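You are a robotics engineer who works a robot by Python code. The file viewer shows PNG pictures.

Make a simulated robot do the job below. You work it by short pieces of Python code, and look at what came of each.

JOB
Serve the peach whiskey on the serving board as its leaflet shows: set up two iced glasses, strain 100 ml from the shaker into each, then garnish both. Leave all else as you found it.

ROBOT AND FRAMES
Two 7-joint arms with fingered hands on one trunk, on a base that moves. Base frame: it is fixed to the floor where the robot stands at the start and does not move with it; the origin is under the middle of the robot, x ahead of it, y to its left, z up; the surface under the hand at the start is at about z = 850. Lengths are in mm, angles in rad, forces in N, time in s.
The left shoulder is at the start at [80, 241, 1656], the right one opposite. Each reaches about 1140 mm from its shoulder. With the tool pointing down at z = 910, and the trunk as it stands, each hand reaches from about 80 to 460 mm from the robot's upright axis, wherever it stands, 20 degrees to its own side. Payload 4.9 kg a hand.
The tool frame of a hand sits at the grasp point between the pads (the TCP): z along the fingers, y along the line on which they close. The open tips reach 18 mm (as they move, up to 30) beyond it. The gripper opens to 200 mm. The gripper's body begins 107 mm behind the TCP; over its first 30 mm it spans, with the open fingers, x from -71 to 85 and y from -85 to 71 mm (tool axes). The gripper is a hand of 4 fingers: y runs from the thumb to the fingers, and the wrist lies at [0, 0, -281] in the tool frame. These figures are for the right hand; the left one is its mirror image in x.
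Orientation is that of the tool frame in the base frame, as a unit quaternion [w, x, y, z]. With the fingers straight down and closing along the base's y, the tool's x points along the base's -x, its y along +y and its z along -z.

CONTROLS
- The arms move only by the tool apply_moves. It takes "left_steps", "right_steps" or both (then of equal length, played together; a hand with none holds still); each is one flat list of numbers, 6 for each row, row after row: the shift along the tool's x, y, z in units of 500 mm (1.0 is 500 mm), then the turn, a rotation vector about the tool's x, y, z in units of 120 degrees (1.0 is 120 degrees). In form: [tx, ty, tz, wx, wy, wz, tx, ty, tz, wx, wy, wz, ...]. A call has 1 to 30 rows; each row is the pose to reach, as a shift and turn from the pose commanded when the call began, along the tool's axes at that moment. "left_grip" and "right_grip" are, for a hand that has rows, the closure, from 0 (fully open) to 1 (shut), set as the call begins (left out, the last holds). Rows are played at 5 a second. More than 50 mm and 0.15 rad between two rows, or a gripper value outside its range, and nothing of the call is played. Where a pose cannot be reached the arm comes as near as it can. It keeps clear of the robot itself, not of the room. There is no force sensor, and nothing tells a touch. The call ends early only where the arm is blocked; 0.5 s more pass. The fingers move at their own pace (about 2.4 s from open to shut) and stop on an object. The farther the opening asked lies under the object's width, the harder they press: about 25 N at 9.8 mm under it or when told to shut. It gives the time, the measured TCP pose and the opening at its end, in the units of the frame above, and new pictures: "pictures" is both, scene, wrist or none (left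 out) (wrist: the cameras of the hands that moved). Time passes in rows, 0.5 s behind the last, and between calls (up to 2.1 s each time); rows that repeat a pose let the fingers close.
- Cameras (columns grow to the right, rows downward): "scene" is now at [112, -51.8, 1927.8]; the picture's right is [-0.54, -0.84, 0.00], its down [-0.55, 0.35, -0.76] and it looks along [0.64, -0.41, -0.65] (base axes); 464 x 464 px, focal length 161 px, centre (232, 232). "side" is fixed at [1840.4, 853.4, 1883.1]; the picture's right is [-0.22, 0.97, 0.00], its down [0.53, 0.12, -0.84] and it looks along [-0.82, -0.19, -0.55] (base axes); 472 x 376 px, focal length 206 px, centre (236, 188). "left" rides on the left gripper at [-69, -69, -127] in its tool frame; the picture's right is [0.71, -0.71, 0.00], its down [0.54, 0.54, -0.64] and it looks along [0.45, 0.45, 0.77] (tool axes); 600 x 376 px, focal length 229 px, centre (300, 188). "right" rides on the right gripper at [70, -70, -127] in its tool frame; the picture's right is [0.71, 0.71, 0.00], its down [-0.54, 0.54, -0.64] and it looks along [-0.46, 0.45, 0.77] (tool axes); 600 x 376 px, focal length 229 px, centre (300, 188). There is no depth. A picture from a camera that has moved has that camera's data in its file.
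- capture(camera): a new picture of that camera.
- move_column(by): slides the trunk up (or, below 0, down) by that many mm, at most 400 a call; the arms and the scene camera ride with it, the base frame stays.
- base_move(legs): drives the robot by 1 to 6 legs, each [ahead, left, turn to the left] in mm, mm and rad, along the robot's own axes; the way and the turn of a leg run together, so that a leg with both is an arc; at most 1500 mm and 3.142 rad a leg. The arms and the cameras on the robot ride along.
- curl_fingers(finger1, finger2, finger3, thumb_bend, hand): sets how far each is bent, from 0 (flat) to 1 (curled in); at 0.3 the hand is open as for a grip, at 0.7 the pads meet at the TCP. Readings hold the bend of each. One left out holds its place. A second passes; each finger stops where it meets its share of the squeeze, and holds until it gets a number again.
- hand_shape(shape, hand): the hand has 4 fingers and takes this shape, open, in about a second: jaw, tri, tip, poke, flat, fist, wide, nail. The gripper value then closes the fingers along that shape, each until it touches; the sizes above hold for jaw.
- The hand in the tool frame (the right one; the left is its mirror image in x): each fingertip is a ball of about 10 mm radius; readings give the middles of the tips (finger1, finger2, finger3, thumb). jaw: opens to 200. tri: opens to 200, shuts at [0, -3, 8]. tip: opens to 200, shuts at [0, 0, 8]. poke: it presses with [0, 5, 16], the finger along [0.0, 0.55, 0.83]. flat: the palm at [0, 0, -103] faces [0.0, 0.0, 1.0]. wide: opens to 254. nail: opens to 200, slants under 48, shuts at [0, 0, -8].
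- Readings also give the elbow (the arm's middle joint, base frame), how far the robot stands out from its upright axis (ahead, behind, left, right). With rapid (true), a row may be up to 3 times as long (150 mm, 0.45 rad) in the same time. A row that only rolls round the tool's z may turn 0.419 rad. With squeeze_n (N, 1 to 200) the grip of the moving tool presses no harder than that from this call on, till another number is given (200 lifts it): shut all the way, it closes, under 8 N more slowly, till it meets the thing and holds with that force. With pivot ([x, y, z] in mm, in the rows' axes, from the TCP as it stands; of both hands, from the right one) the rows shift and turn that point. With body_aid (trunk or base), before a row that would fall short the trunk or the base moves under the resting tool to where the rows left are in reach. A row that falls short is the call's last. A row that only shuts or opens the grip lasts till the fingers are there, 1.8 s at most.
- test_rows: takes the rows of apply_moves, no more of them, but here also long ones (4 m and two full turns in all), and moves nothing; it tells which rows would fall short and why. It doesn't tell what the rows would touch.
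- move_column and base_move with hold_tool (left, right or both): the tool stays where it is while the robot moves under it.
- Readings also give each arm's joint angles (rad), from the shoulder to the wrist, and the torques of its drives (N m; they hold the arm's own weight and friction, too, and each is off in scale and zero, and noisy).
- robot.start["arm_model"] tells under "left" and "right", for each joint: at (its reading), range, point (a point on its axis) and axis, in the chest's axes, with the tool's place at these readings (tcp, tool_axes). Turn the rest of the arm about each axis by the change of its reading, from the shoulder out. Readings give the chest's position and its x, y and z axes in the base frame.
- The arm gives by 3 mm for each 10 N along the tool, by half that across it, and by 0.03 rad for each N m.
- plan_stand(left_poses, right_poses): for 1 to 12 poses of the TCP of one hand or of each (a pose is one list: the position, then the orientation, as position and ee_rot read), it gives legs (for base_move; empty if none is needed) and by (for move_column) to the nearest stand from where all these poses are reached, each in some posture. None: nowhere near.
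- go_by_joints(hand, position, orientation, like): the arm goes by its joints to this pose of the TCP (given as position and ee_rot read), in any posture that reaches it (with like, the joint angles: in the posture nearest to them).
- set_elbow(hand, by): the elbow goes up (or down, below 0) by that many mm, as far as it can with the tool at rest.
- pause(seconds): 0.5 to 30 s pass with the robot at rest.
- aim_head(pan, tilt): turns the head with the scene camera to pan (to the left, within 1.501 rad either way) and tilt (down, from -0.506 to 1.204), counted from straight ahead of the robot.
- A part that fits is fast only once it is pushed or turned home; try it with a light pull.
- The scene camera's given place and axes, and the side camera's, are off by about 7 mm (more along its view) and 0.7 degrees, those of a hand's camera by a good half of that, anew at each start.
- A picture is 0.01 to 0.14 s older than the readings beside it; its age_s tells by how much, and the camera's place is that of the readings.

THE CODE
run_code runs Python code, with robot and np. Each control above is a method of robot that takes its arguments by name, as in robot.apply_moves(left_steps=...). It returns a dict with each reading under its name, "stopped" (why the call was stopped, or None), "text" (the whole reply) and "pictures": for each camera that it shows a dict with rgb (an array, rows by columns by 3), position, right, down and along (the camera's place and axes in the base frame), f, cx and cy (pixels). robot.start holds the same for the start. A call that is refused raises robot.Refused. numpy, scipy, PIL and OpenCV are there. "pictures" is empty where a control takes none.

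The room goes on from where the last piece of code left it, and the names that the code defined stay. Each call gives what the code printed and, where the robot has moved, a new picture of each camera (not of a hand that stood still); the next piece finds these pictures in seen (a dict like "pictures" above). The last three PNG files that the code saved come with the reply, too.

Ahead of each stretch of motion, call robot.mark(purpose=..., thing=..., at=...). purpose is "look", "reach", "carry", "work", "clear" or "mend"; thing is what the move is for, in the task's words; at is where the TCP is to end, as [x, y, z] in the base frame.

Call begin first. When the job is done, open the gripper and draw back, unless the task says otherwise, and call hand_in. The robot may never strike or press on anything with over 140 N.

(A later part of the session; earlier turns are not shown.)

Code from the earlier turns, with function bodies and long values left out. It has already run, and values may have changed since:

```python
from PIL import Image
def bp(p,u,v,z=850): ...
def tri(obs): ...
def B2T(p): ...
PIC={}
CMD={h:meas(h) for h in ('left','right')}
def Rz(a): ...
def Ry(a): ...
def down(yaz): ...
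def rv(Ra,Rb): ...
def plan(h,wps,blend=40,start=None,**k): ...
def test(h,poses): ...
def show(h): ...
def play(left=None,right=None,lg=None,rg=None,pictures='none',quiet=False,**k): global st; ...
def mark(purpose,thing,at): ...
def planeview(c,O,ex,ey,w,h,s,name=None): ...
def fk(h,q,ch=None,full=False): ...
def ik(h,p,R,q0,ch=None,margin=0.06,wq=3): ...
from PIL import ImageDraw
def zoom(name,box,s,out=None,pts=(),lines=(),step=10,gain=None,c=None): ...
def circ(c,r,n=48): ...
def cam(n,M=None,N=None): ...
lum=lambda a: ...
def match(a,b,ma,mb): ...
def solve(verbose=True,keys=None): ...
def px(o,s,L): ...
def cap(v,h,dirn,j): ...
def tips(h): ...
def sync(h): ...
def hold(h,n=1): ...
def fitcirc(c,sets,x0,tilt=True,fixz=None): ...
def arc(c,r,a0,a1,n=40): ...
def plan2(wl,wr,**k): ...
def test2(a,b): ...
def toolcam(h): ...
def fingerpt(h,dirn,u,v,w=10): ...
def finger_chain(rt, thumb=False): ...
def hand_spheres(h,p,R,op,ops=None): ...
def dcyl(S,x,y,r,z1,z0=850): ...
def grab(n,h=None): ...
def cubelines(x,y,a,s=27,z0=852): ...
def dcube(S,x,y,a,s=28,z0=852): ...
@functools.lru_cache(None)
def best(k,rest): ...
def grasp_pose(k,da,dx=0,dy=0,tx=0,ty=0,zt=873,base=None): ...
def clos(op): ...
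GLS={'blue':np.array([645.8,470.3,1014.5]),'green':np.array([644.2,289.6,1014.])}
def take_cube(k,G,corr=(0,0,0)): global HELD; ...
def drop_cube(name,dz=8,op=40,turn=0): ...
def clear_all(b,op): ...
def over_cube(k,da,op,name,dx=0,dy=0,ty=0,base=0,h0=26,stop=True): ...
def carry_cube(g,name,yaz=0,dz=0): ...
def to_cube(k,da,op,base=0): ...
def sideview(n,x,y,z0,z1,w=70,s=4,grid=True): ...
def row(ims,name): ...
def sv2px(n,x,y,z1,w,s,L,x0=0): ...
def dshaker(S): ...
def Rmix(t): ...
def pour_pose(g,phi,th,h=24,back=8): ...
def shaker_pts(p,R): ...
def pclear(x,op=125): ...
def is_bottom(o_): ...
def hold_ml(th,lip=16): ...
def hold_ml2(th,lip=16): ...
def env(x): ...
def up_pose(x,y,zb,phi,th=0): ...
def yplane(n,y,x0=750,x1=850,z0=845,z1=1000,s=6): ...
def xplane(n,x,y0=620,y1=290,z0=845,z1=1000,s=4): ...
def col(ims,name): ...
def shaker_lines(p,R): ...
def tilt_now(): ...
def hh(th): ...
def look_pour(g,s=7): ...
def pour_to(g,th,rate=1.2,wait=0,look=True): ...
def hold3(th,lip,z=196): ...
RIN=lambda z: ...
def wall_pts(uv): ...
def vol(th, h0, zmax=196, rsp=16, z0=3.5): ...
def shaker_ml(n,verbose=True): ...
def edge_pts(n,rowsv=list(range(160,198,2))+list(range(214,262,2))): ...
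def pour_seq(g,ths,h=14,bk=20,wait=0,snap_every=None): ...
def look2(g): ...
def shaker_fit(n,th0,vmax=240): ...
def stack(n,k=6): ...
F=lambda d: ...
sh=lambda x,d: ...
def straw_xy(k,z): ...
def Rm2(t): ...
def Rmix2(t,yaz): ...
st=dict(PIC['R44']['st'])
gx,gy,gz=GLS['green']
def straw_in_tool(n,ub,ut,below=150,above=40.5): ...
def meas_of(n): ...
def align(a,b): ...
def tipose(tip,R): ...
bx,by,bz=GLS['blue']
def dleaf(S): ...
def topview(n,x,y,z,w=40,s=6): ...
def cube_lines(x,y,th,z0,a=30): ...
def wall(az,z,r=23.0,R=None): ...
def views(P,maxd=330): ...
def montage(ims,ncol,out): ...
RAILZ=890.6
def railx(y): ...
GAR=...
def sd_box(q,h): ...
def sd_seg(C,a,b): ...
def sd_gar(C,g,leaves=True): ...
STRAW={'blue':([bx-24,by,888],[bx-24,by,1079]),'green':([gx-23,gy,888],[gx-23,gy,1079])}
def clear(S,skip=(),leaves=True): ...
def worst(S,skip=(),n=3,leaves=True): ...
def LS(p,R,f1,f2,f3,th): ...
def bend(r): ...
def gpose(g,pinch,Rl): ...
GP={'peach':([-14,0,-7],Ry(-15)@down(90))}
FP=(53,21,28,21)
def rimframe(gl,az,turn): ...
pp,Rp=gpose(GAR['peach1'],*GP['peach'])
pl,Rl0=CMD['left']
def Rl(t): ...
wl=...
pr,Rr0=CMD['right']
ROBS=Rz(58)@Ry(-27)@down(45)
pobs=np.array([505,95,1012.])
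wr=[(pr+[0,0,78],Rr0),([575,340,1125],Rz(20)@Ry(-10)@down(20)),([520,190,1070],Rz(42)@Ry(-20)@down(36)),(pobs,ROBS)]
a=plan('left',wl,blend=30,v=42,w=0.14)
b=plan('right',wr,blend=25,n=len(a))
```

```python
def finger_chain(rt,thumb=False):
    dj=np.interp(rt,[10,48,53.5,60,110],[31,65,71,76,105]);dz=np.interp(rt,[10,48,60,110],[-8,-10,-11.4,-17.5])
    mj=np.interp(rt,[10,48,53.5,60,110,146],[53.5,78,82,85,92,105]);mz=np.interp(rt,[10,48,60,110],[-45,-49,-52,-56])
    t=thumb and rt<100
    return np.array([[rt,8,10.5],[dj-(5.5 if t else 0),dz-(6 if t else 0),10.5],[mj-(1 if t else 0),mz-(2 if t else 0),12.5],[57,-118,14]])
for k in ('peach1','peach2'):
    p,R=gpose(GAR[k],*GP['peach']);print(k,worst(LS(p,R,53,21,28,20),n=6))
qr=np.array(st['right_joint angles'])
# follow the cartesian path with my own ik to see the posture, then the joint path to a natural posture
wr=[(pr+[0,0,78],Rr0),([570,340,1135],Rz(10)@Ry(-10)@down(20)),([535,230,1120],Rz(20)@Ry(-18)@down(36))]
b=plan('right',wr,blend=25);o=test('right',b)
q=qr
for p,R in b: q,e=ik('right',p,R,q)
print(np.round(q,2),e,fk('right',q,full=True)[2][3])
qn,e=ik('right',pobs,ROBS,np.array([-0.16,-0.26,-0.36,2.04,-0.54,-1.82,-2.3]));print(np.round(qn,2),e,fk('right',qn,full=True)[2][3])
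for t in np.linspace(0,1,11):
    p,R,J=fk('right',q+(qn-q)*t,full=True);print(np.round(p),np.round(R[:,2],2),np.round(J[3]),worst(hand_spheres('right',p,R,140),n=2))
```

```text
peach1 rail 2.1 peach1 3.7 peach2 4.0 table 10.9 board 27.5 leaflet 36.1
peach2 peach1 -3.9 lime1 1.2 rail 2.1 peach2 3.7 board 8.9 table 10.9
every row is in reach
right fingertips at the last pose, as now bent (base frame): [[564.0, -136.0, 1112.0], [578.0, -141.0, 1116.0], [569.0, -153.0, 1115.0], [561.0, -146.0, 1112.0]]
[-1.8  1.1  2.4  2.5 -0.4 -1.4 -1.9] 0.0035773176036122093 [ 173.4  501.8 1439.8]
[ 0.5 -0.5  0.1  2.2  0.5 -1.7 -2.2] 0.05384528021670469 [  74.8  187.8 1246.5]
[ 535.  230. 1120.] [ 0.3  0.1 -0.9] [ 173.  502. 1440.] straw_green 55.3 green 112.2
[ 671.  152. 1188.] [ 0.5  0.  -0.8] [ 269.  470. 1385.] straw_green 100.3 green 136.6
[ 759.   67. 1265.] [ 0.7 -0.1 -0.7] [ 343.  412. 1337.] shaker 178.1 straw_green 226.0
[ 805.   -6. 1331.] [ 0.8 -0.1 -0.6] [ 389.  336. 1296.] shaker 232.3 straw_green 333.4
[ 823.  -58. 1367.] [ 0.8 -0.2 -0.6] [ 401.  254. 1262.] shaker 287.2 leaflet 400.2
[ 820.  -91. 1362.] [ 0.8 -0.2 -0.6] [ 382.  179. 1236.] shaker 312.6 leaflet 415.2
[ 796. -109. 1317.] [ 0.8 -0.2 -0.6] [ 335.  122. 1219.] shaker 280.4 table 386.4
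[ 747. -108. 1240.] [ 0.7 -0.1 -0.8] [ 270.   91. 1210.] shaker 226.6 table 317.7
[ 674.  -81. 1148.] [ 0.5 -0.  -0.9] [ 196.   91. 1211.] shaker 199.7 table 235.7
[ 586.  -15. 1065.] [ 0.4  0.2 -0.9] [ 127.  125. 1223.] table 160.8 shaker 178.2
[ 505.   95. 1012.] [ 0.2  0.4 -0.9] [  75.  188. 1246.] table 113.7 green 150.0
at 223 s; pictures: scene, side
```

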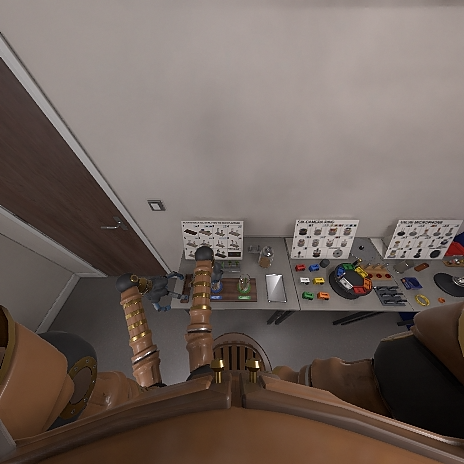

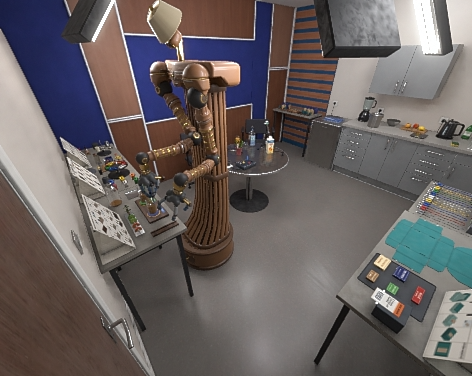

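```python
def selfmotion(h,p,R,q,n=14,step=-0.16):
    out=[]
    for i in range(n):
        q,e=ik(h,p,R,q,margin=0.0);out.append((q.copy(),e,fk(h,q,full=True)[2][3]))
        q=q+np.array([-step*0.7,step*0.6,step,0,-step*0.5,0,0])*1.3
    return out
for P,R in ((pr+[0,0,78],Rr0),(np.array([590,425,1120.]),Ry(-12)@down(8))):
    print(P)
    for q,e,E in selfmotion('right',P,R,qr): print(np.round(q,2),round(e,1),np.round(E))
```

```text
[ 622.3  474.8 1116. ]
[-1.8  0.9  1.6  1.8 -0.9 -1.7 -0. ] 0.0 [ 207.  452. 1363.]
[-1.8  0.8  1.5  1.8 -0.8 -1.8  0.1] 0.0 [ 215.  421. 1330.]
[-1.8  0.6  1.4  1.8 -0.7 -1.9  0.2] 0.0 [ 227.  387. 1300.]
[-1.7  0.5  1.3  1.8 -0.6 -1.9  0.3] 0.0 [ 245.  350. 1275.]
[-1.6  0.4  1.1  1.8 -0.4 -2.   0.4] 0.0 [ 265.  316. 1257.]
[-1.6  0.4  1.1  1.8 -0.4 -2.   0.4] 0.0 [ 266.  314. 1256.]
[-1.6  0.4  1.1  1.8 -0.4 -2.   0.4] 0.1 [ 266.  314. 1256.]
[-1.6  0.4  1.1  1.8 -0.4 -2.   0.4] 0.1 [ 266.  314. 1256.]
[-1.6  0.4  1.1  1.8 -0.4 -2.   0.4] 0.1 [ 266.  314. 1256.]
[-1.6  0.4  1.1  1.8 -0.4 -2.   0.4] 0.1 [ 266.  314. 1256.]
[-1.6  0.4  1.1  1.8 -0.4 -2.   0.4] 0.1 [ 266.  314. 1256.]
[-1.6  0.4  1.1  1.8 -0.4 -2.   0.4] 0.1 [ 266.  314. 1256.]
[-1.6  0.4  1.1  1.8 -0.4 -2.   0.4] 0.1 [ 266.  314. 1256.]
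[-1.6  0.4  1.1  1.8 -0.4 -2.   0.4] 0.1 [ 266.  314. 1256.]
[ 590.  425. 1120.]
[-1.9  1.3  2.   2.1 -1.  -1.1 -0.5] 0.1 [ 148.  530. 1513.]
[-1.9  1.3  2.   2.1 -1.  -1.1 -0.5] 0.0 [ 148.  530. 1513.]
[-1.9  1.3  2.   2.1 -1.  -1.1 -0.5] 0.0 [ 148.  530. 1513.]
[-1.9  1.3  2.   2.1 -1.  -1.1 -0.5] 0.0 [ 148.  530. 1513.]
[-1.9  1.3  2.   2.1 -1.  -1.1 -0.5] 0.0 [ 148.  530. 1513.]
[-1.9  1.3  2.   2.1 -1.  -1.1 -0.5] 0.0 [ 148.  530. 1513.]
[-1.9  1.3  2.   2.1 -1.  -1.1 -0.5] 0.0 [ 148.  530. 1513.]
[-1.9  1.3  2.   2.1 -1.  -1.1 -0.5] 0.0 [ 148.  530. 1513.]
[-1.9  1.3  2.   2.1 -1.  -1.1 -0.5] 0.0 [ 148.  530. 1513.]
[-1.9  1.3  2.   2.1 -1.  -1.1 -0.5] 0.0 [ 148.  530. 1513.]
[-1.9  1.3  2.   2.1 -1.  -1.1 -0.5] 0.0 [ 148.  530. 1513.]
[-1.9  1.3  2.   2.1 -1.  -1.1 -0.5] 0.0 [ 148.  530. 1513.]
[-1.9  1.3  2.   2.1 -1.  -1.1 -0.5] 0.0 [ 148.  530. 1513.]
[-1.9  1.3  2.   2.1 -1.  -1.1 -0.5] 0.0 [ 148.  530. 1513.]
at 223 s; pictures: none, as the robot has not moved
```

```python
Rt=Rz(38)@Ry(-16)@Rz(-38)@down(0)
w=[(pr+[2,0,66],Rr0),(pr+[2,-10,88],Rt)]
b=plan('right',w,blend=12,v=35)
for p,R in b: print(np.round(p),worst(hand_spheres('right',p,R,30),n=2))
for q,e,E in selfmotion('right',*b[-1],np.array([-1.8,0.8,1.5,1.8,-0.8,-1.8,0.1]),n=10): print(np.round(q,2),round(e,1),np.round(E))
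o=test('right',b);assert 'short' not in o['text']
mark('clear','blue straw',b[-1][0])
play(right=hold('right'),rg=clos(30))
play(right=b)
st=robot.set_elbow(hand='right',by=-170);print(st['stopped']);show('right')
st['pictures']={};grab('L56');grab('R56')
zoom('L56',(240,140,350,330),6,None,lines=[circ([bx,by,bz],28.3)],c=cam('L56')).rotate(180).save('/tmp/a.png')
zoom('R56',(220,40,380,250),5,'/tmp/b.png',lines=[circ([bx,by,bz],28.3)],c=cam('R56'))
```

```text
[ 623.  475. 1049.] straw_blue 7.6 blue 15.7
[ 623.  475. 1071.] straw_blue 7.7 blue 37.3
[ 624.  474. 1101.] straw_blue 12.4 blue 67.0
[ 624.  471. 1113.] straw_blue 19.2 blue 77.6
[ 624.  468. 1120.] straw_blue 22.7 blue 82.9
[ 624.  466. 1124.] straw_blue 25.3 blue 86.3
[ 624.  465. 1126.] straw_blue 26.6 blue 87.9
[-1.9  1.1  1.9  2.1 -0.8 -1.4 -0.3] 0.1 [ 160.  500. 1442.]
[-1.9  1.1  1.9  2.1 -0.8 -1.4 -0.3] 0.0 [ 160.  500. 1442.]
[-1.9  1.1  1.9  2.1 -0.8 -1.4 -0.3] 0.0 [ 160.  500. 1442.]
[-1.9  1.1  1.9  2.1 -0.8 -1.4 -0.3] 0.0 [ 160.  500. 1442.]
[-1.9  1.1  1.9  2.1 -0.8 -1.4 -0.3] 0.0 [ 160.  500. 1442.]
[-1.9  1.1  1.9  2.1 -0.8 -1.4 -0.3] 0.0 [ 160.  500. 1442.]
[-1.9  1.1  1.9  2.1 -0.8 -1.4 -0.3] 0.0 [ 160.  500. 1442.]
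[-1.9  1.1  1.9  2.1 -0.8 -1.4 -0.3] 0.0 [ 160.  500. 1442.]
[-1.9  1.1  1.9  2.1 -0.8 -1.4 -0.3] 0.0 [ 160.  500. 1442.]
[-1.9  1.1  1.9  2.1 -0.8 -1.4 -0.3] 0.0 [ 160.  500. 1442.]
every row is in reach
right fingertips at the last pose, as now bent (base frame): [[784.0, -5.0, 1121.0], [789.0, -19.0, 1121.0], [774.0, -19.0, 1117.0], [775.0, -7.0, 1118.0]]
right at [ 622.2  475.5 1037.2] err [-0.1  0.7 -0.8] rot err(deg) [-0.   0.1 -0. ] open 30.4 jaw q [-1.8, 0.8, 1.7, 1.72, -0.81, -1.58, 0.05] elbow [ 206.   428.6 1341.7] t 224.8
right at [ 623.1  465.5 1126.6] err [-1.2  0.7  0.6] rot err(deg) [-0.2  0.2  0.1] open 30.9 jaw q [-1.53, 0.09, 0.81, 2.07, -0.09, -1.85, 0.68] elbow [ 279.1  179.5 1214.6] t 228.9
None
right at [ 622.9  465.4 1126.3] err [-1.3  0.6  0.3] rot err(deg) [-0.2  0.3  0.1] open 30.9 jaw q [-1.53, 0.09, 0.82, 2.06, -0.09, -1.85, 0.68] elbow [ 279.1  179.5 1214.6] t 229.3
at 229 s; pictures: scene, right, side, a.png, b.png
```

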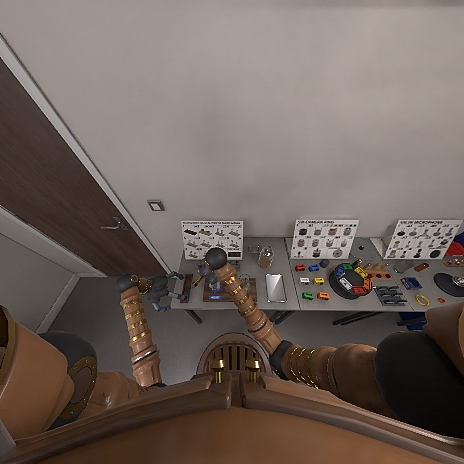

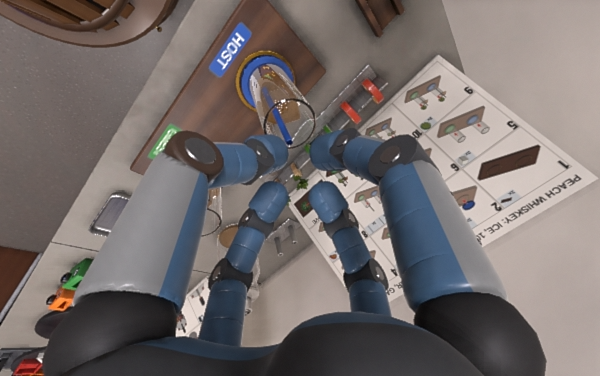

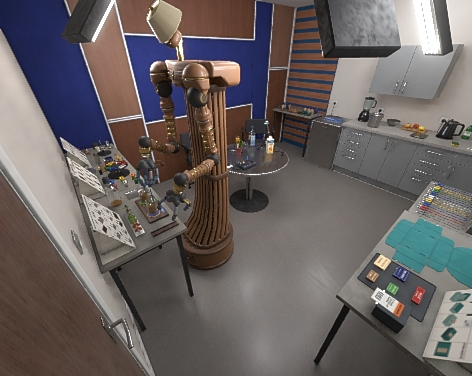

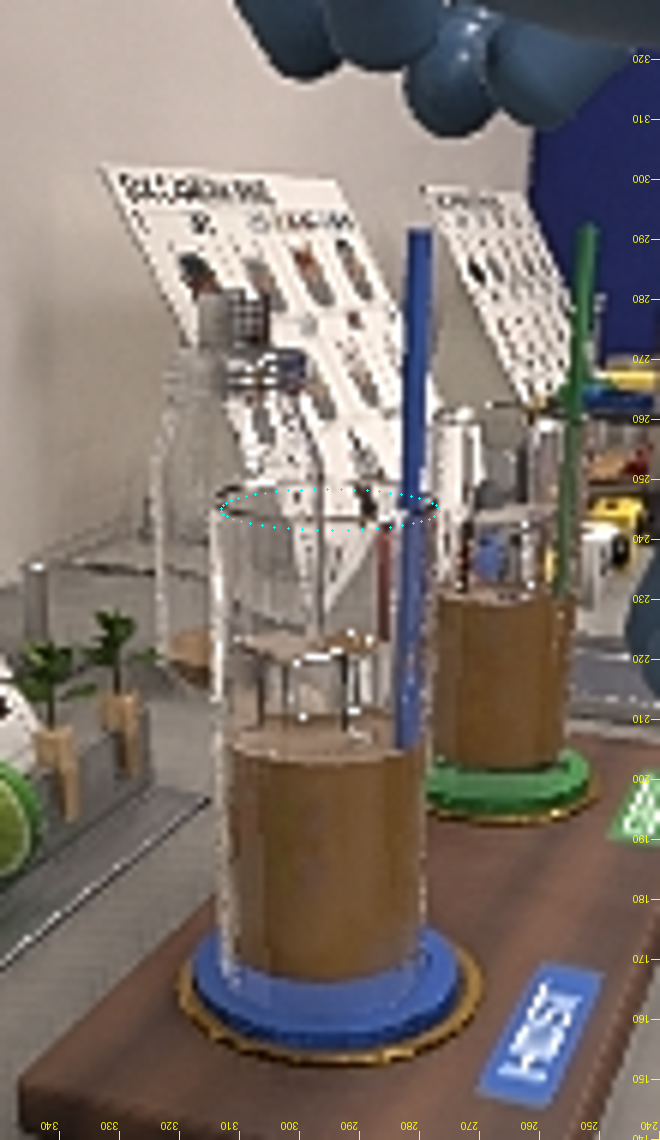

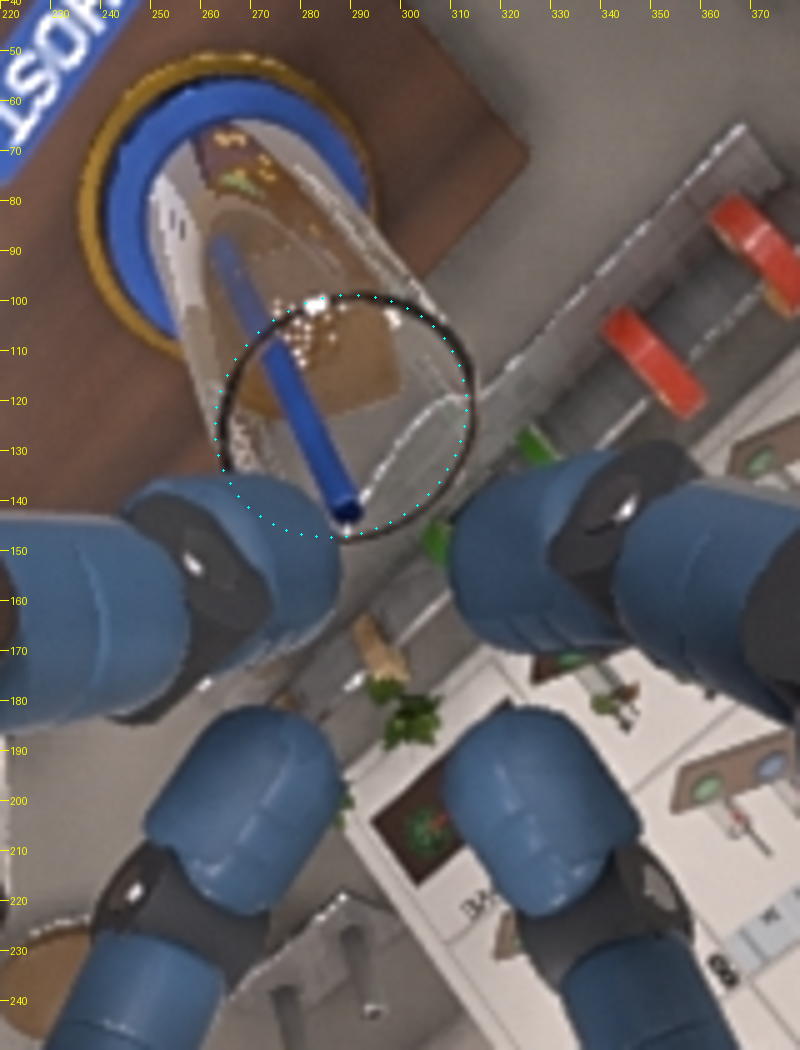

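```python
X,e=tri([(cam('R56'),289.3,141.8),(cam('L56'),280,291.7)]);print('top',X,e)
X2,e=tri([(cam('R56'),263.8,88.5),(cam('L56'),282.1,205.3)]);print('at level',X2,e)
C,e=tri([(cam('R56'),289.3,123.0),(cam('L56'),295.9,246.2)]);print('rim',C,e)
pr,Rr0=CMD['right'];pl,Rl0=CMD['left']
wr=[([580,350,1135],Rz(25)@Ry(-18)@down(12)),([522,200,1085],Rz(44)@Ry(-23)@down(32)),(pobs,ROBS)]
pre=pp-Rp[:,2]*52
wl=[(pl+(pre-pl)*t+np.array([0,30,40])*np.sin(np.pi*t),Rz(-0.5*t)@Rl(t)) for t in (0.2,0.4,0.6,0.8,1.0)]
a=plan('left',wl,blend=30,v=42,w=0.142);b=plan('right',wr,blend=25,n=len(a)-6);b+=[b[-1]]*6;print(len(a))
def rows(h,poses):
    p0,R0=CMD[h];out=[];prev=np.zeros(3)
    for p,R in poses:
        w=rv(R0,R);n=np.linalg.norm(w)
        if n>1e-6:
            w2=w/n*(n-2*np.pi)
            if np.linalg.norm(w2-prev)<np.linalg.norm(w-prev): w=w2
        prev=w;out+=list(R0.T@(np.array(p)-p0)/500)+list(w/np.radians(120))
    return [float(x) for x in out]
o=test2(a,b)
for i,((p,R),(q,Q)) in enumerate(zip(a,b)):
    S1=LS(p,R,*[max(21,80-8*i)]*4);S2=hand_spheres('right',q,Q,30 if i<12 else min(150,30+16*(i-12)))
    print(i,np.round(p),worst(S1,n=1),'|',np.round(q),worst(S2,n=1),'| hands',round((np.linalg.norm(S1[0][:,None]-S2[0][None],axis=2)-S1[1][:,None]-S2[1][None]).min()))
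```

```text
top [ 622.7  473.1 1081.6] [array([0.3, 0.2]), array([-0.2, -0.1])]
at level [620.8 473.2 953.5] [array([0.6, 0.4]), array([-0.5, -0.2])]
rim [ 645.2  472.9 1017. ] [array([1. , 0.5]), array([-0.7, -0.3])]
28
every row is in reach
left fingertips at the last pose, as now bent (base frame): [[1023.0, -52.0, 955.0], [1010.0, 58.0, 935.0], [901.0, 43.0, 914.0], [913.0, -67.0, 934.0]]
right fingertips at the last pose, as now bent (base frame): [[441.0, -220.0, 998.0], [470.0, -209.0, 1014.0], [483.0, -242.0, 1014.0], [453.0, -252.0, 998.0]]
0 [ 568.  685. 1011.] table 113.3 | [ 622.  460. 1126.] straw_blue 28.7 | hands 143
1 [ 573.  684. 1012.] table 115.9 | [ 619.  451. 1127.] straw_blue 31.6 | hands 138
2 [ 580.  684. 1014.] table 119.2 | [ 614.  437. 1128.] straw_blue 33.3 | hands 137
3 [ 588.  683. 1016.] table 123.0 | [ 607.  420. 1129.] straw_blue 41.8 | hands 147
4 [ 596.  683. 1018.] blue 126.5 | [ 600.  403. 1131.] straw_blue 55.3 | hands 167
5 [ 604.  682. 1019.] blue 129.7 | [ 594.  386. 1132.] straw_green 69.7 | hands 194
6 [ 612.  680. 1020.] blue 134.2 | [ 587.  369. 1134.] straw_green 63.0 | hands 223
7 [ 620.  678. 1020.] table 138.2 | [ 580.  350. 1133.] straw_green 55.1 | hands 250
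8 [ 628.  676. 1020.] table 139.5 | [ 572.  330. 1128.] straw_green 44.7 | hands 273
9 [ 636.  674. 1020.] table 139.8 | [ 564.  308. 1121.] straw_green 39.4 | hands 287
10 [ 644.  672. 1020.] blue 132.4 | [ 555.  286. 1114.] straw_green 43.2 | hands 300
11 [ 651.  669. 1018.] blue 123.4 | [ 547.  264. 1106.] straw_green 54.0 | hands 312
12 [ 659.  665. 1015.] blue 114.8 | [ 538.  242. 1099.] straw_green 65.4 | hands 327
13 [ 667.  660. 1013.] blue 107.8 | [ 530.  220. 1092.] straw_green 77.1 | hands 326
14 [ 675.  656. 1010.] blue 103.2 | [ 522.  197. 1082.] straw_green 90.1 | hands 329
15 [ 683.  652. 1007.] blue 100.9 | [ 518.  175. 1068.] straw_green 103.1 | hands 335
16 [ 691.  646. 1002.] straw_blue 93.7 | [ 514.  153. 1052.] straw_green 118.6 | hands 343
17 [699. 640. 996.] straw_blue 78.7 | [ 511.  134. 1039.] green 130.6 | hands 354
18 [706. 634. 991.] straw_blue 69.7 | [ 509.  118. 1028.] table 131.4 | hands 365
19 [714. 628. 985.] straw_blue 68.2 | [ 507.  106. 1020.] table 121.0 | hands 375
20 [722. 621. 979.] blue 70.3 | [ 506.   99. 1015.] table 114.6 | hands 384
21 [730. 614. 972.] blue 62.0 | [ 505.   95. 1012.] table 112.1 | hands 393
22 [738. 606. 965.] blue 56.5 | [ 505.   95. 1012.] table 112.1 | hands 399
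23 [746. 599. 958.] peach1 49.2 | [ 505.   95. 1012.] table 112.1 | hands 406
24 [753. 592. 951.] peach1 40.6 | [ 505.   95. 1012.] table 112.1 | hands 404
25 [758. 587. 946.] peach1 34.6 | [ 505.   95. 1012.] table 112.1 | hands 402
26 [761. 584. 943.] peach1 30.8 | [ 505.   95. 1012.] table 112.1 | hands 400
27 [763. 582. 942.] peach1 29.2 | [ 505.   95. 1012.] table 112.1 | hands 399
at 229 s; pictures: scene, side
```

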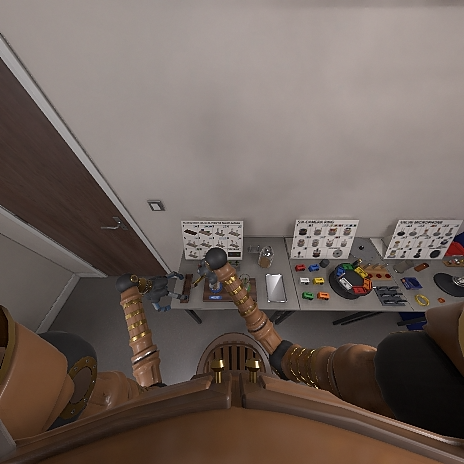

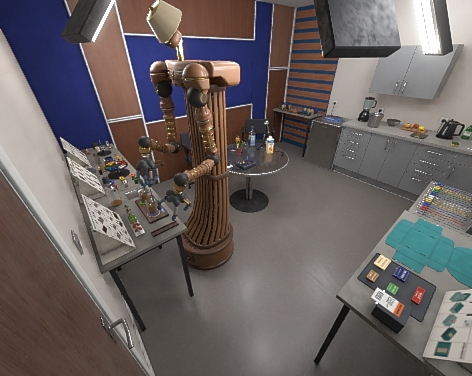

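```python
STRAW['blue']=([bx-25,by,888],[bx-22.5,by,1080])
m=min(min(clear(hand_spheres('right',q,Q,op)).values()) for i,(q,Q) in enumerate(b) for op in (min(150,30+16*(i+1)),min(150,30+10*i)));print(m)
assert m>15
mark('reach','peach slice',pp)
play(left=a,right=b,lg=clos(36),rg=clos(150),squeeze_n=12,pictures='wrist');grab('L57');grab('R57')
def gar_lines(g,face=None):
    k=g['kind'];out=[];t=np.radians(np.arange(0,181,7.5))
    if k=='peach': P=np.r_[np.c_[24.5*np.cos(t),-18+27.4*np.sin(t)**0.9],np.c_[np.linspace(-24.5,-7,6),np.full(6,-18)],np.c_[np.linspace(7,24.5,6),np.full(6,-18)],[[s*2.5,z] for s in (-1,1) for z in (0,-4,-8,-12)]];h=5.7
    elif k=='lime': t=np.radians(np.arange(-80,261,10));P=np.r_[np.c_[23*np.cos(t),-3.3+23*np.sin(t)],[[s*2.2,z] for s in (-1,1) for z in (0,-5,-10,-15,-20,-25)]];h=3.3
    else: P=np.array([[s*6,z] for s in (-1,1) for z in (14,10,5,0,-5,-10,-15,-20,-23.5)]+[[x,14] for x in (-3,0,3)]+[[s*2.2,z] for s in (-1,1) for z in (0,-5,-10,-15,-19)]);h=5
    for s in ((-1,1) if face is None else (face,)): out.append(g['S']+np.c_[P[:,0],np.full(len(P),s*h),P[:,1]]@g['R'].T)
    return out
def rail_line(y0=310,y1=607): return [np.array([[railx(y),y,RAILZ] for y in np.arange(y0,y1,5)])]
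L=sum([gar_lines(GAR[k],-1) for k in ('peach1','peach2','lime1')],[])+rail_line()
zoom('L57',(180,0,420,240),5,'/tmp/a.png',lines=L,c=cam('L57'))
Image.fromarray(PIC['R57']['rgb']).rotate(180).resize((1200,752),Image.BICUBIC).save('/tmp/b.png')
```

```text
28.70130674895192
left at [765.  582.3 941.2] err [ 2.2  0.1 -0.4] rot err(deg) [0.1 0.1 0.2] open 36.5 jaw q [0.24, -0.01, -0.26, 1.7, -0.01, -1.42, 1.58] elbow [ 272.6  588.3 1210.2] t 235.9
right at [ 505.2   94.1 1014.1] err [ 0.2 -0.9  2.1] rot err(deg) [ 0.1  0.  -0.2] open 145.2 jaw q [-1.16, -1.05, 0.61, 2.23, 0.73, -0.87, -1.21] elbow [ 120.9 -242.7 1404.7] t 235.9
at 236 s; pictures: scene, right, left, side, a.png, b.png
```

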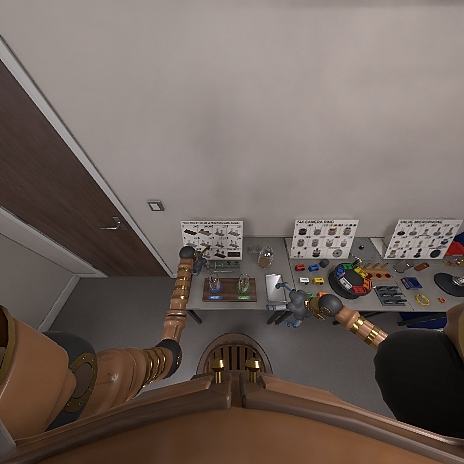

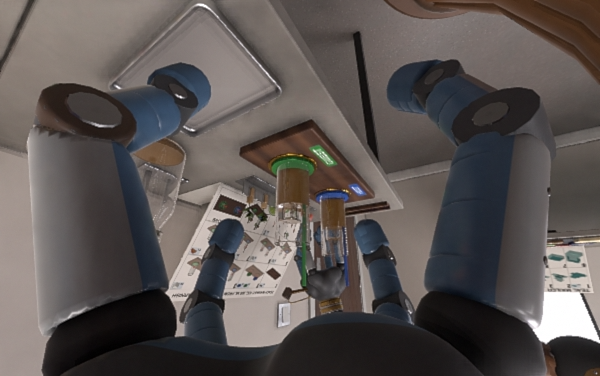

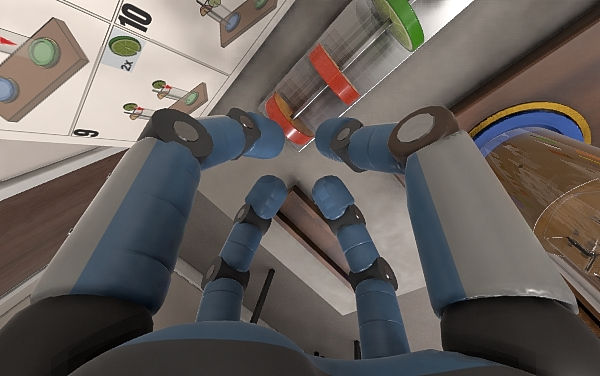

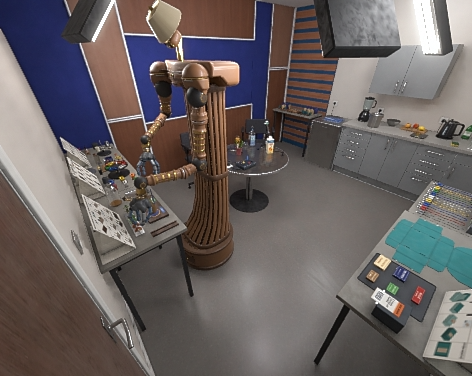

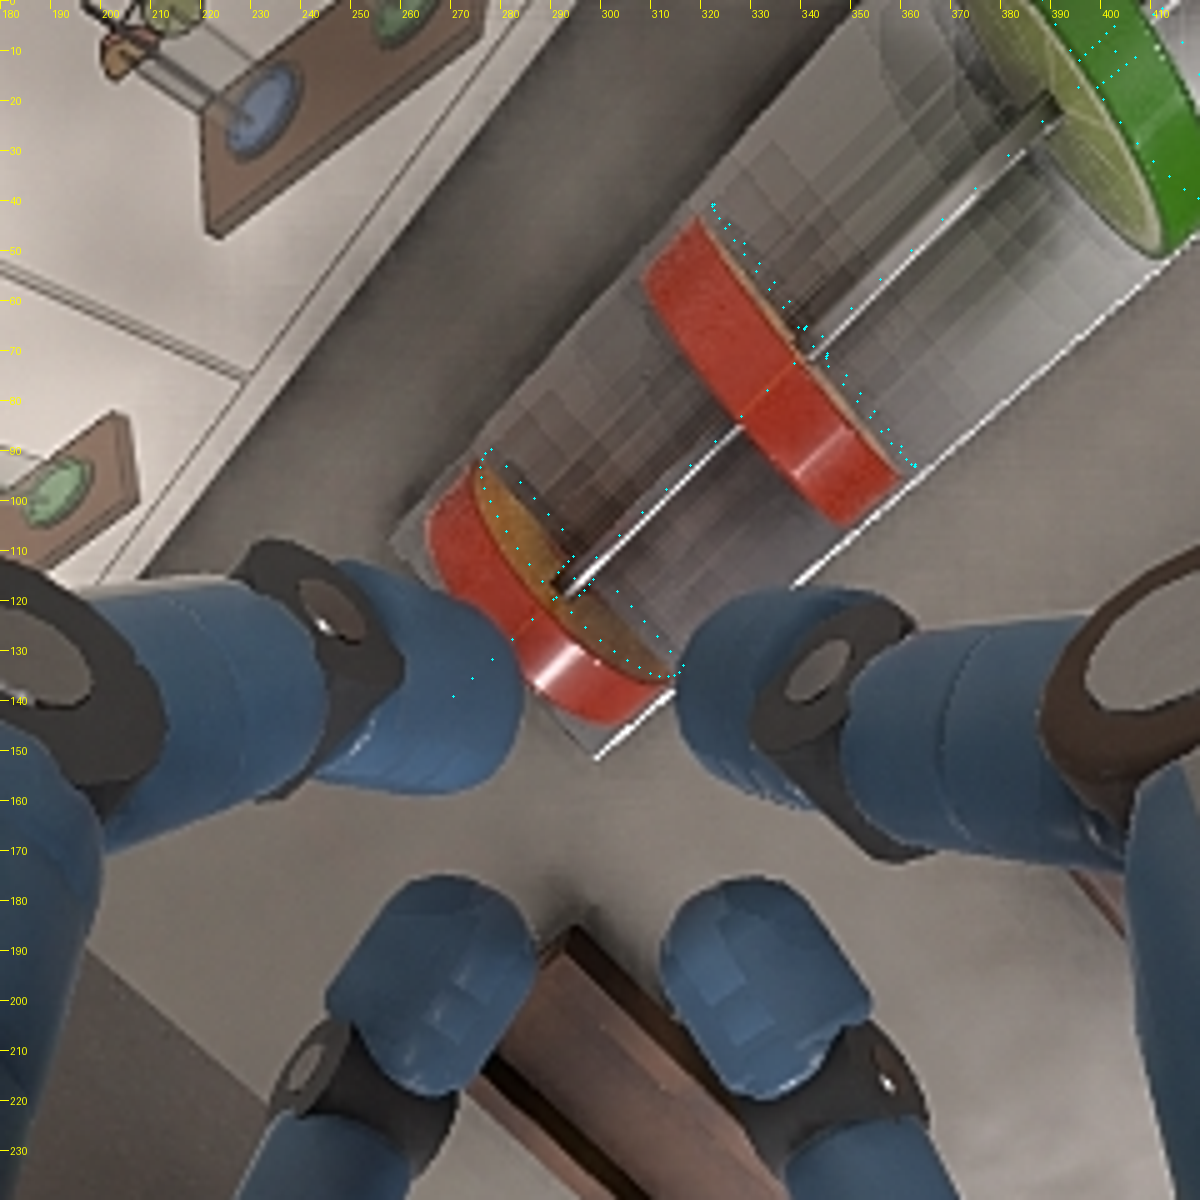

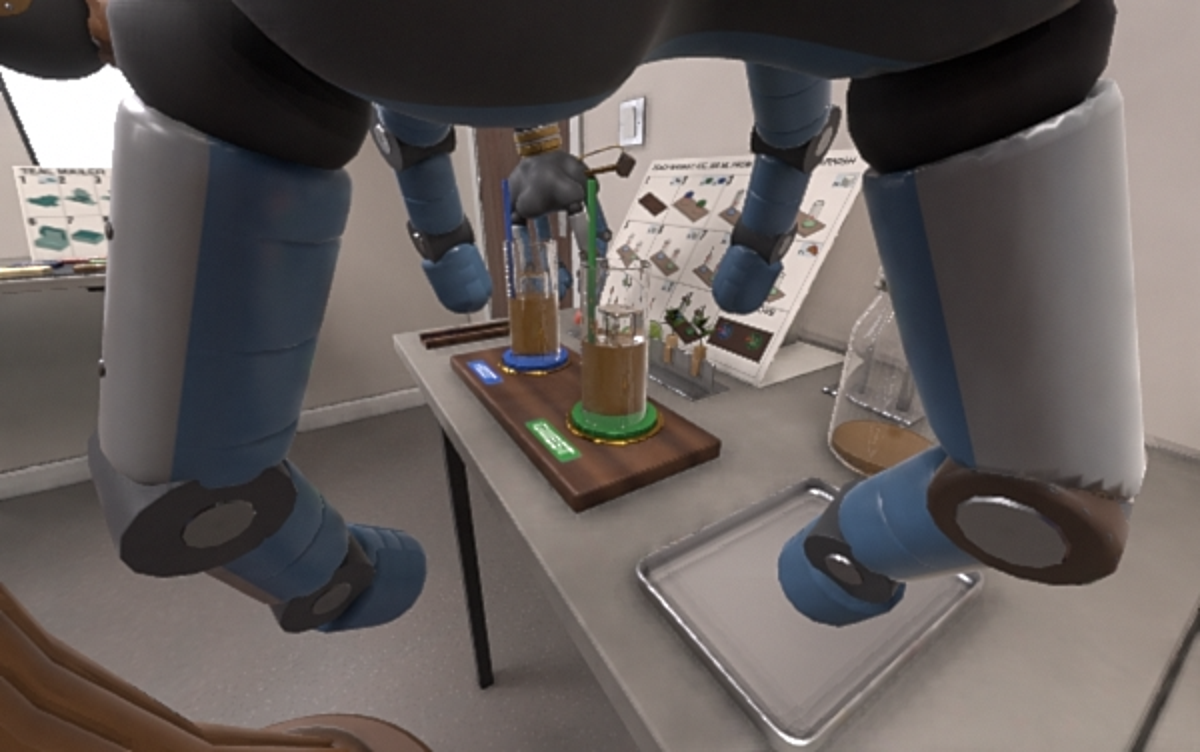

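```python
c=cam('L57')
for nm,u,z in (('p2 -Y back',(319.7,43.3),872.6),('p2 -Y front',(361.3,95),872.6),('p2 +Y back',(308.8,55),876),('p2 +Y front',(349.3,105.2),876),('p1 -Y back',(274.8,92.2),872.6),('p1 +Y back',(265,104.5),876),('p1 +Y front',(301.5,144.6),876),('rail',(294,118.3),890.6),('rail',(327,86),890.6),('rail',(343,70.8),890.6),('rail',(384,30.5),890.6)):
    print(nm,bp(c,*u,z))
def tv(n,x0,x1,y0,y1,z,s=8,L=()):
    c=cam(n);im=Image.fromarray(planeview(c,[x1,y1,z],[0,-1,0],[-1,0,0],y1-y0,x1-x0,s));d=ImageDraw.Draw(im)
    for y in range(int(np.ceil(y0/10))*10,y1,10):
        d.text(((y1-y)*s-8,2),str(y),fill='yellow')
        for x in range(int(np.ceil(x0/10))*10,x1,10): d.point([((y1-y)*s,(x1-x)*s),((y1-y)*s+1,(x1-x)*s)],fill='cyan')
    for x in range(int(np.ceil(x0/10))*10,x1,10): d.text((2,(x1-x)*s-5),str(x),fill='yellow')
    d.text((40,16),'%s z=%.1f'%(n,z),fill='red');return im
montage([tv('L57',760,825,465,605,z,10) for z in (900,890.6)],1,'/tmp/a.png')
montage([yplane('L57',y,755,830,855,925,7) for y in (577,578,486.5,487.5)]+[yplane('L50',y,755,830,855,925,7) for y in (589,590,539,540)],4,'/tmp/b.png')
```

```text
p2 -Y back [816.9 528.8 872.6]
p2 -Y front [767.  528.5 872.6]
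p2 +Y back [816.8 539.5 876. ]
p2 +Y front [767.7 540.  876. ]
p1 -Y back [817.7 579.7 872.6]
p1 +Y back [816.7 592.5 876. ]
p1 +Y front [769.7 593.3 876. ]
rail [791.4 577.  890.6]
rail [791.2 541.9 890.6]
rail [790.9 527.1 890.6]
rail [790.9 493.8 890.6]
at 236 s; pictures: a.png
```

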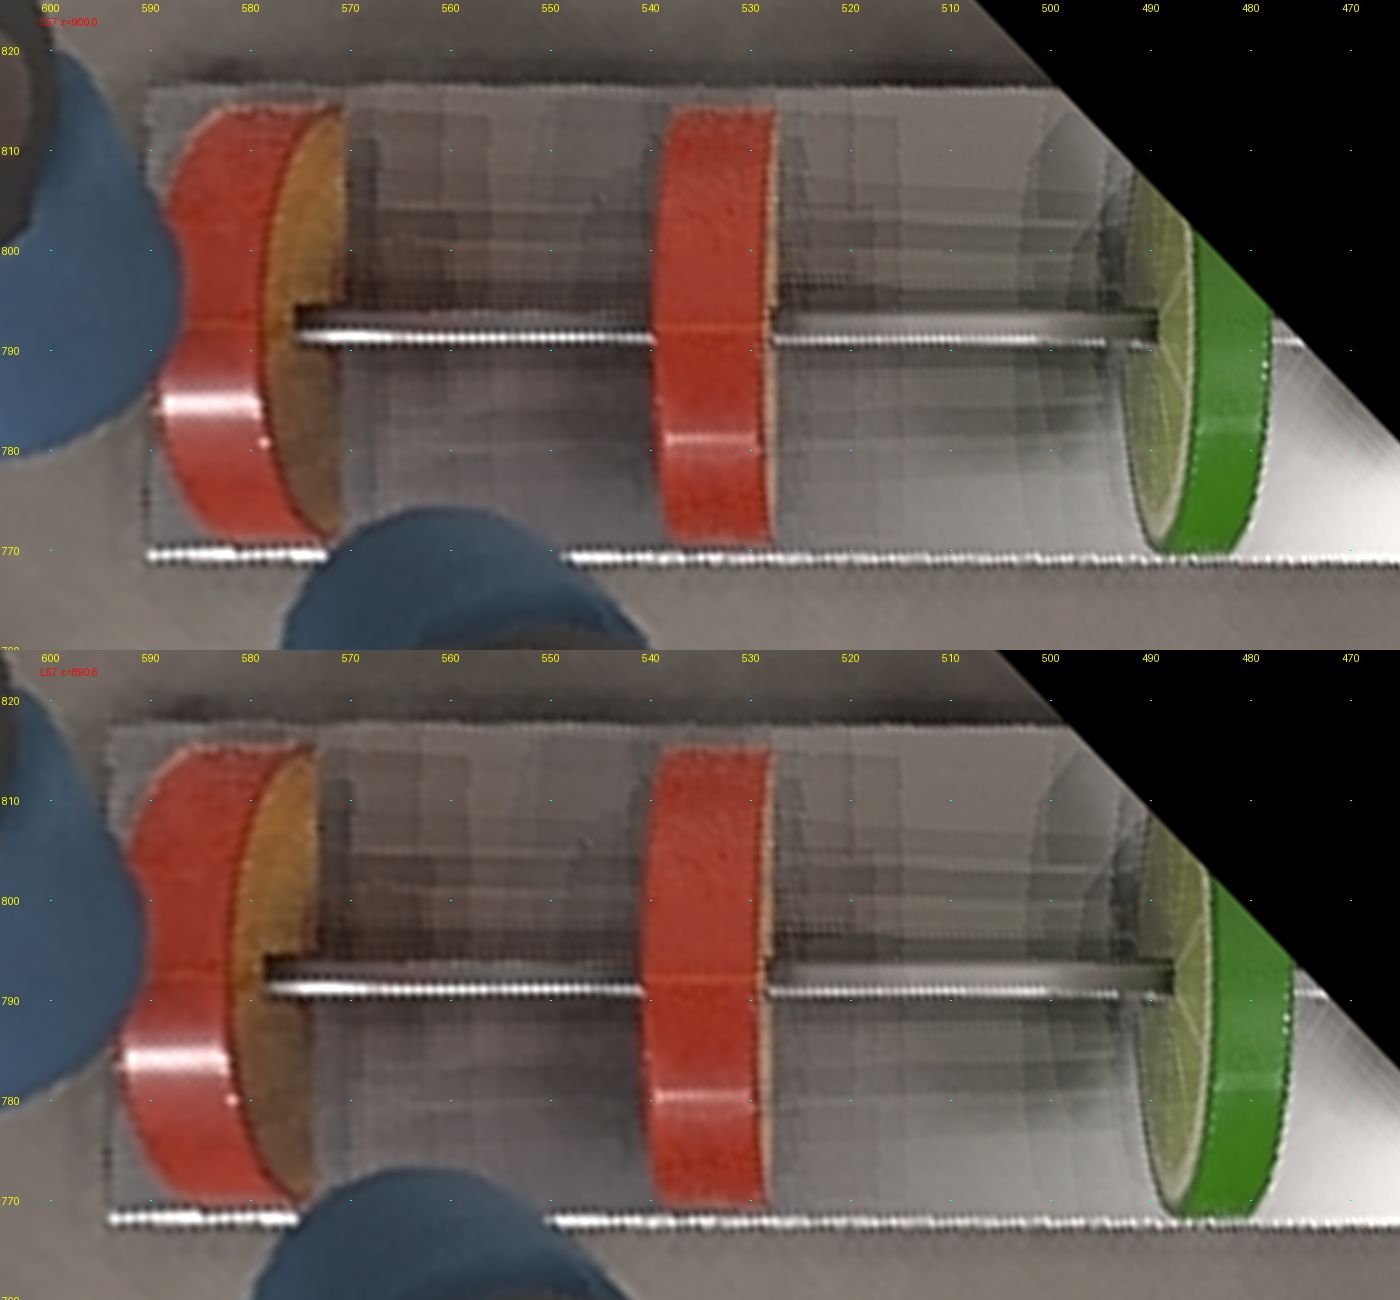

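```python
def railx(y): return 792.6+(y-580)*0.0075
for k,y in (('peach1',584.4),('peach2',534.3),('lime1',484),('lime2',434),('mint1',384),('mint2',334)): GAR[k]['S']=np.array([railx(y),y,RAILZ]);GAR[k]['R']=Rz(-0.4)
GP['peach']=([-14.7,0,-7],Ry(-15)@down(90))
pp,Rp=gpose(GAR['peach1'],*GP['peach'])
print(pp,worst(LS(pp,Rp,53,21.5,28,21.5),n=5))
def curl(**k):
    global st
    st=robot.curl_fingers(hand='left',**{('thumb_bend' if n=='th' else 'finger'+n[1]):float(bend(r)) for n,r in k.items()});st.setdefault('pictures',{})
    print('curl',st['stopped'],st['left_fingertips'],st['left_bend'],'open',st['left_opening'],'t',st['time'])
mark('reach','peach slice',pp)
curl(f1=53,f2=21.5,th=21.5)
a=plan('left',[(pp+[-1.3,0,0]-Rp[:,2]*22,Rp),(pp+[-1.3,0,0],Rp)],blend=8,v=18,a0=10,a1=6)
play(left=a,pictures='wrist');grab('L58')
print(tips('left'))
L=sum([gar_lines(GAR[k],-1) for k in ('peach1','peach2')],[])+rail_line()
zoom('L58',(200,50,420,250),5,'/tmp/a.png',lines=L,c=cam('L58'))
```

```text
[775.9 584.5 891.3] rail 2.8 peach2 3.1 peach1 5.2 table 10.9 board 29.4
curl None [[-35.6, 0.3, 6.9], [0.1, 22.9, 8.0], [27.1, 0.3, 7.6], [-0.1, -22.5, 7.7]] [0.6, 0.65, 0.63, 0.65] open 27.4 t 237.2
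left at [775.4 584.9 891.7] err [0.8 0.4 0.4] rot err(deg) [0.1 0.2 0. ] open 44.0 fingers q [0.23, 0.02, -0.26, 1.54, 0.0, -1.29, 1.58] elbow [ 287.8  594.  1209.5] t 238.6
left tips tool [[-55.0, -0.4, 8.1], [0.1, 22.9, 8.0], [27.1, 0.3, 7.6], [-0.1, -22.5, 7.7]] bend [0.52, 0.65, 0.63, 0.65]
[[830.6 584.1 897.9]
 [777.5 607.8 884. ]
 [751.1 585.3 877.4]
 [777.3 562.4 884.2]]
at 239 s; pictures: scene, left, side, a.png
```

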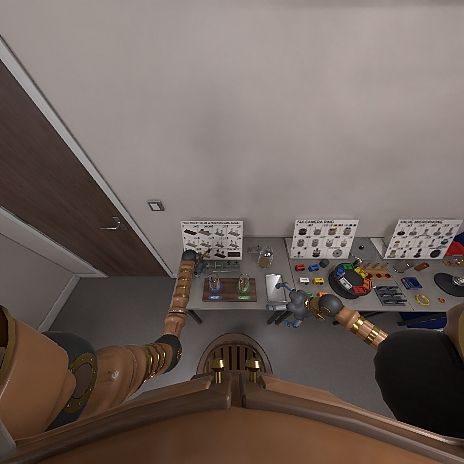

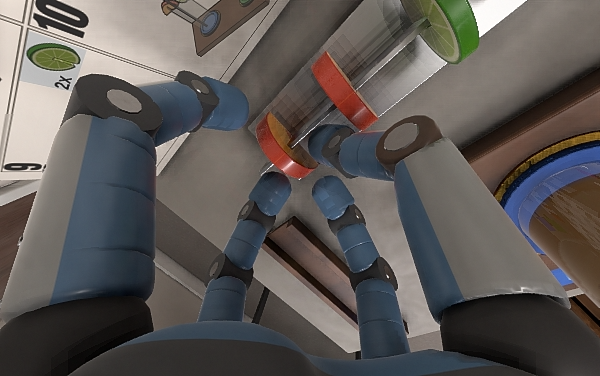

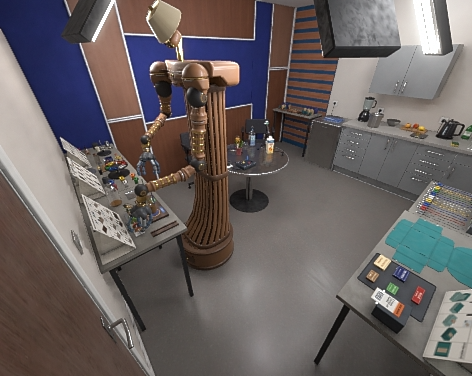

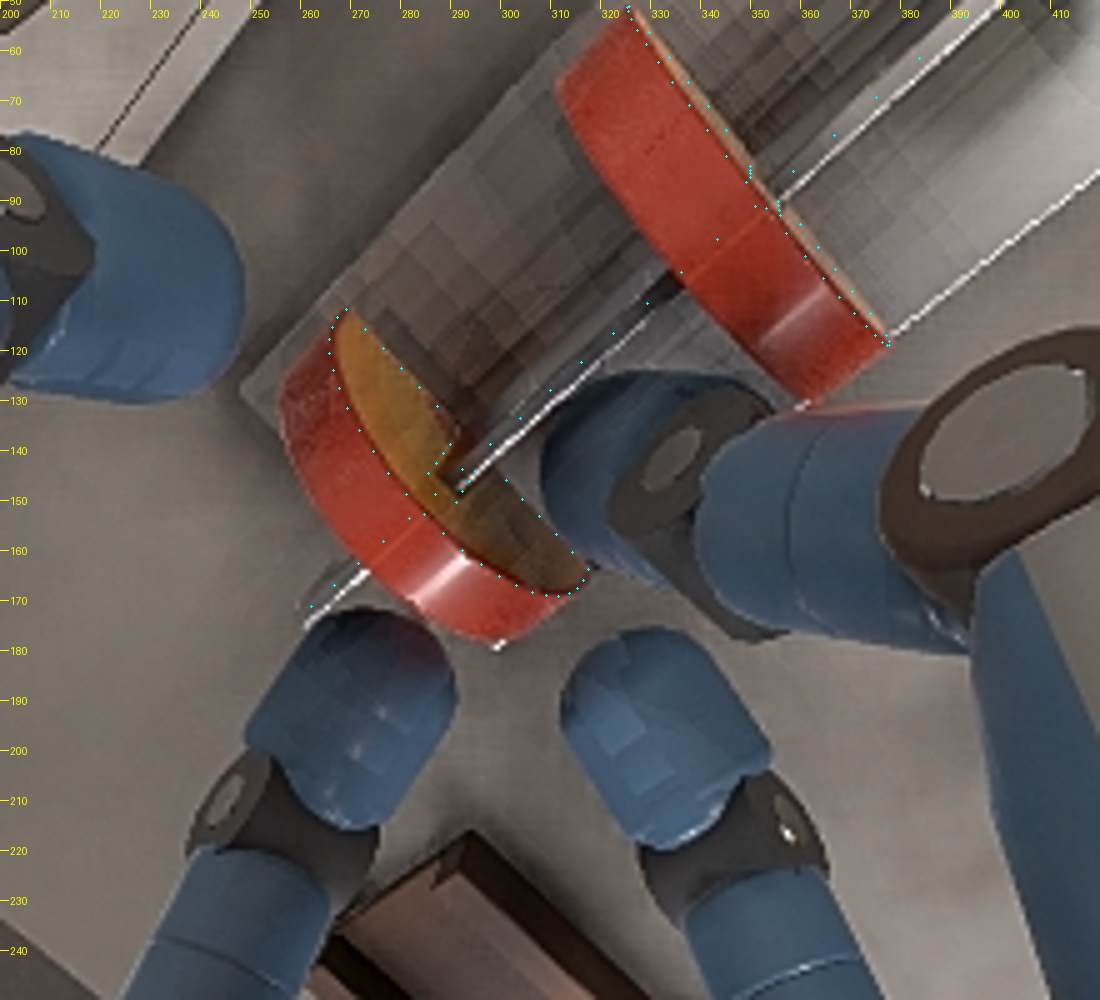

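```python
curl(f2=6,th=6)
grab('L59');show('left')
zoom('L59',(200,50,420,250),5,'/tmp/a.png',lines=L,c=cam('L59'))
print(st['text'])
```

```text
curl None [[-55.0, -0.4, 8.1], [0.1, 17.5, 9.1], [27.1, 0.3, 7.6], [0.7, -9.6, 8.0]] [0.52, 0.66, 0.63, 0.7] open 40.5 t 239.9
left at [774.5 584.8 892.8] err [-0.   0.3  1.5] rot err(deg) [ 0.1 -0.1 -0.1] open 40.5 fingers q [0.23, 0.02, -0.26, 1.54, 0.0, -1.29, 1.58] elbow [ 288.4  594.9 1207. ] t 239.9
time: 239.9
left_position: [970.5, -8.0, 892.8]
left_ee_rot: [0.124, 0.323, 0.937, -0.042]
left_opening: 40.5
left_shape: fingers
left_bend: [0.52, 0.66, 0.63, 0.7]
left_fingertips: [[-55.0, -0.4, 8.1], [0.1, 17.5, 9.1], [27.1, 0.3, 7.6], [0.7, -9.6, 8.0]]
left_joint angles: [0.23, 0.017, -0.255, 1.541, 0.002, -1.295, 1.58]
left_joint torques: [1.29, 14.97, -1.44, 13.53, -0.44, 0.4, -0.05]
left_elbow: [591.1, 296.1, 1207.0]
right_position: [457.7, -233.0, 1014.2]
right_ee_rot: [0.197, 0.208, 0.95, 0.127]
right_opening: 145.2
right_shape: jaw
right_bend: [0.4, 0.4, 0.4, 0.42]
right_fingertips: [[84.0, 0.0, 8.2], [0.0, 85.1, 8.4], [-85.2, 0.8, 8.8], [0.5, -84.0, 7.9]]
right_joint angles: [-1.161, -1.051, 0.607, 2.229, 0.731, -0.866, -1.206]
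right_joint torques: [0.08, -14.72, 8.04, 12.06, 0.21, 0.89, -0.04]
right_elbow: [-52.0, -266.1, 1404.7]
trunk travel left (down, up): [-674.0, 166.0]
robot x, y, heading: [339.7, 182.0, -0.652]
stands out: [700.0, 300.0, 333.0, 686.0]
chest position: [339.6, 176.4, 1657.2]
chest axes: [[0.7986, -0.6019, -0.0017], [0.6019, 0.7986, 0.0014], [0.0005, -0.0021, 1.0]]
head pan, tilt: [0.0, 0.901]
at 240 s; pictures: scene, left, side, a.png
```

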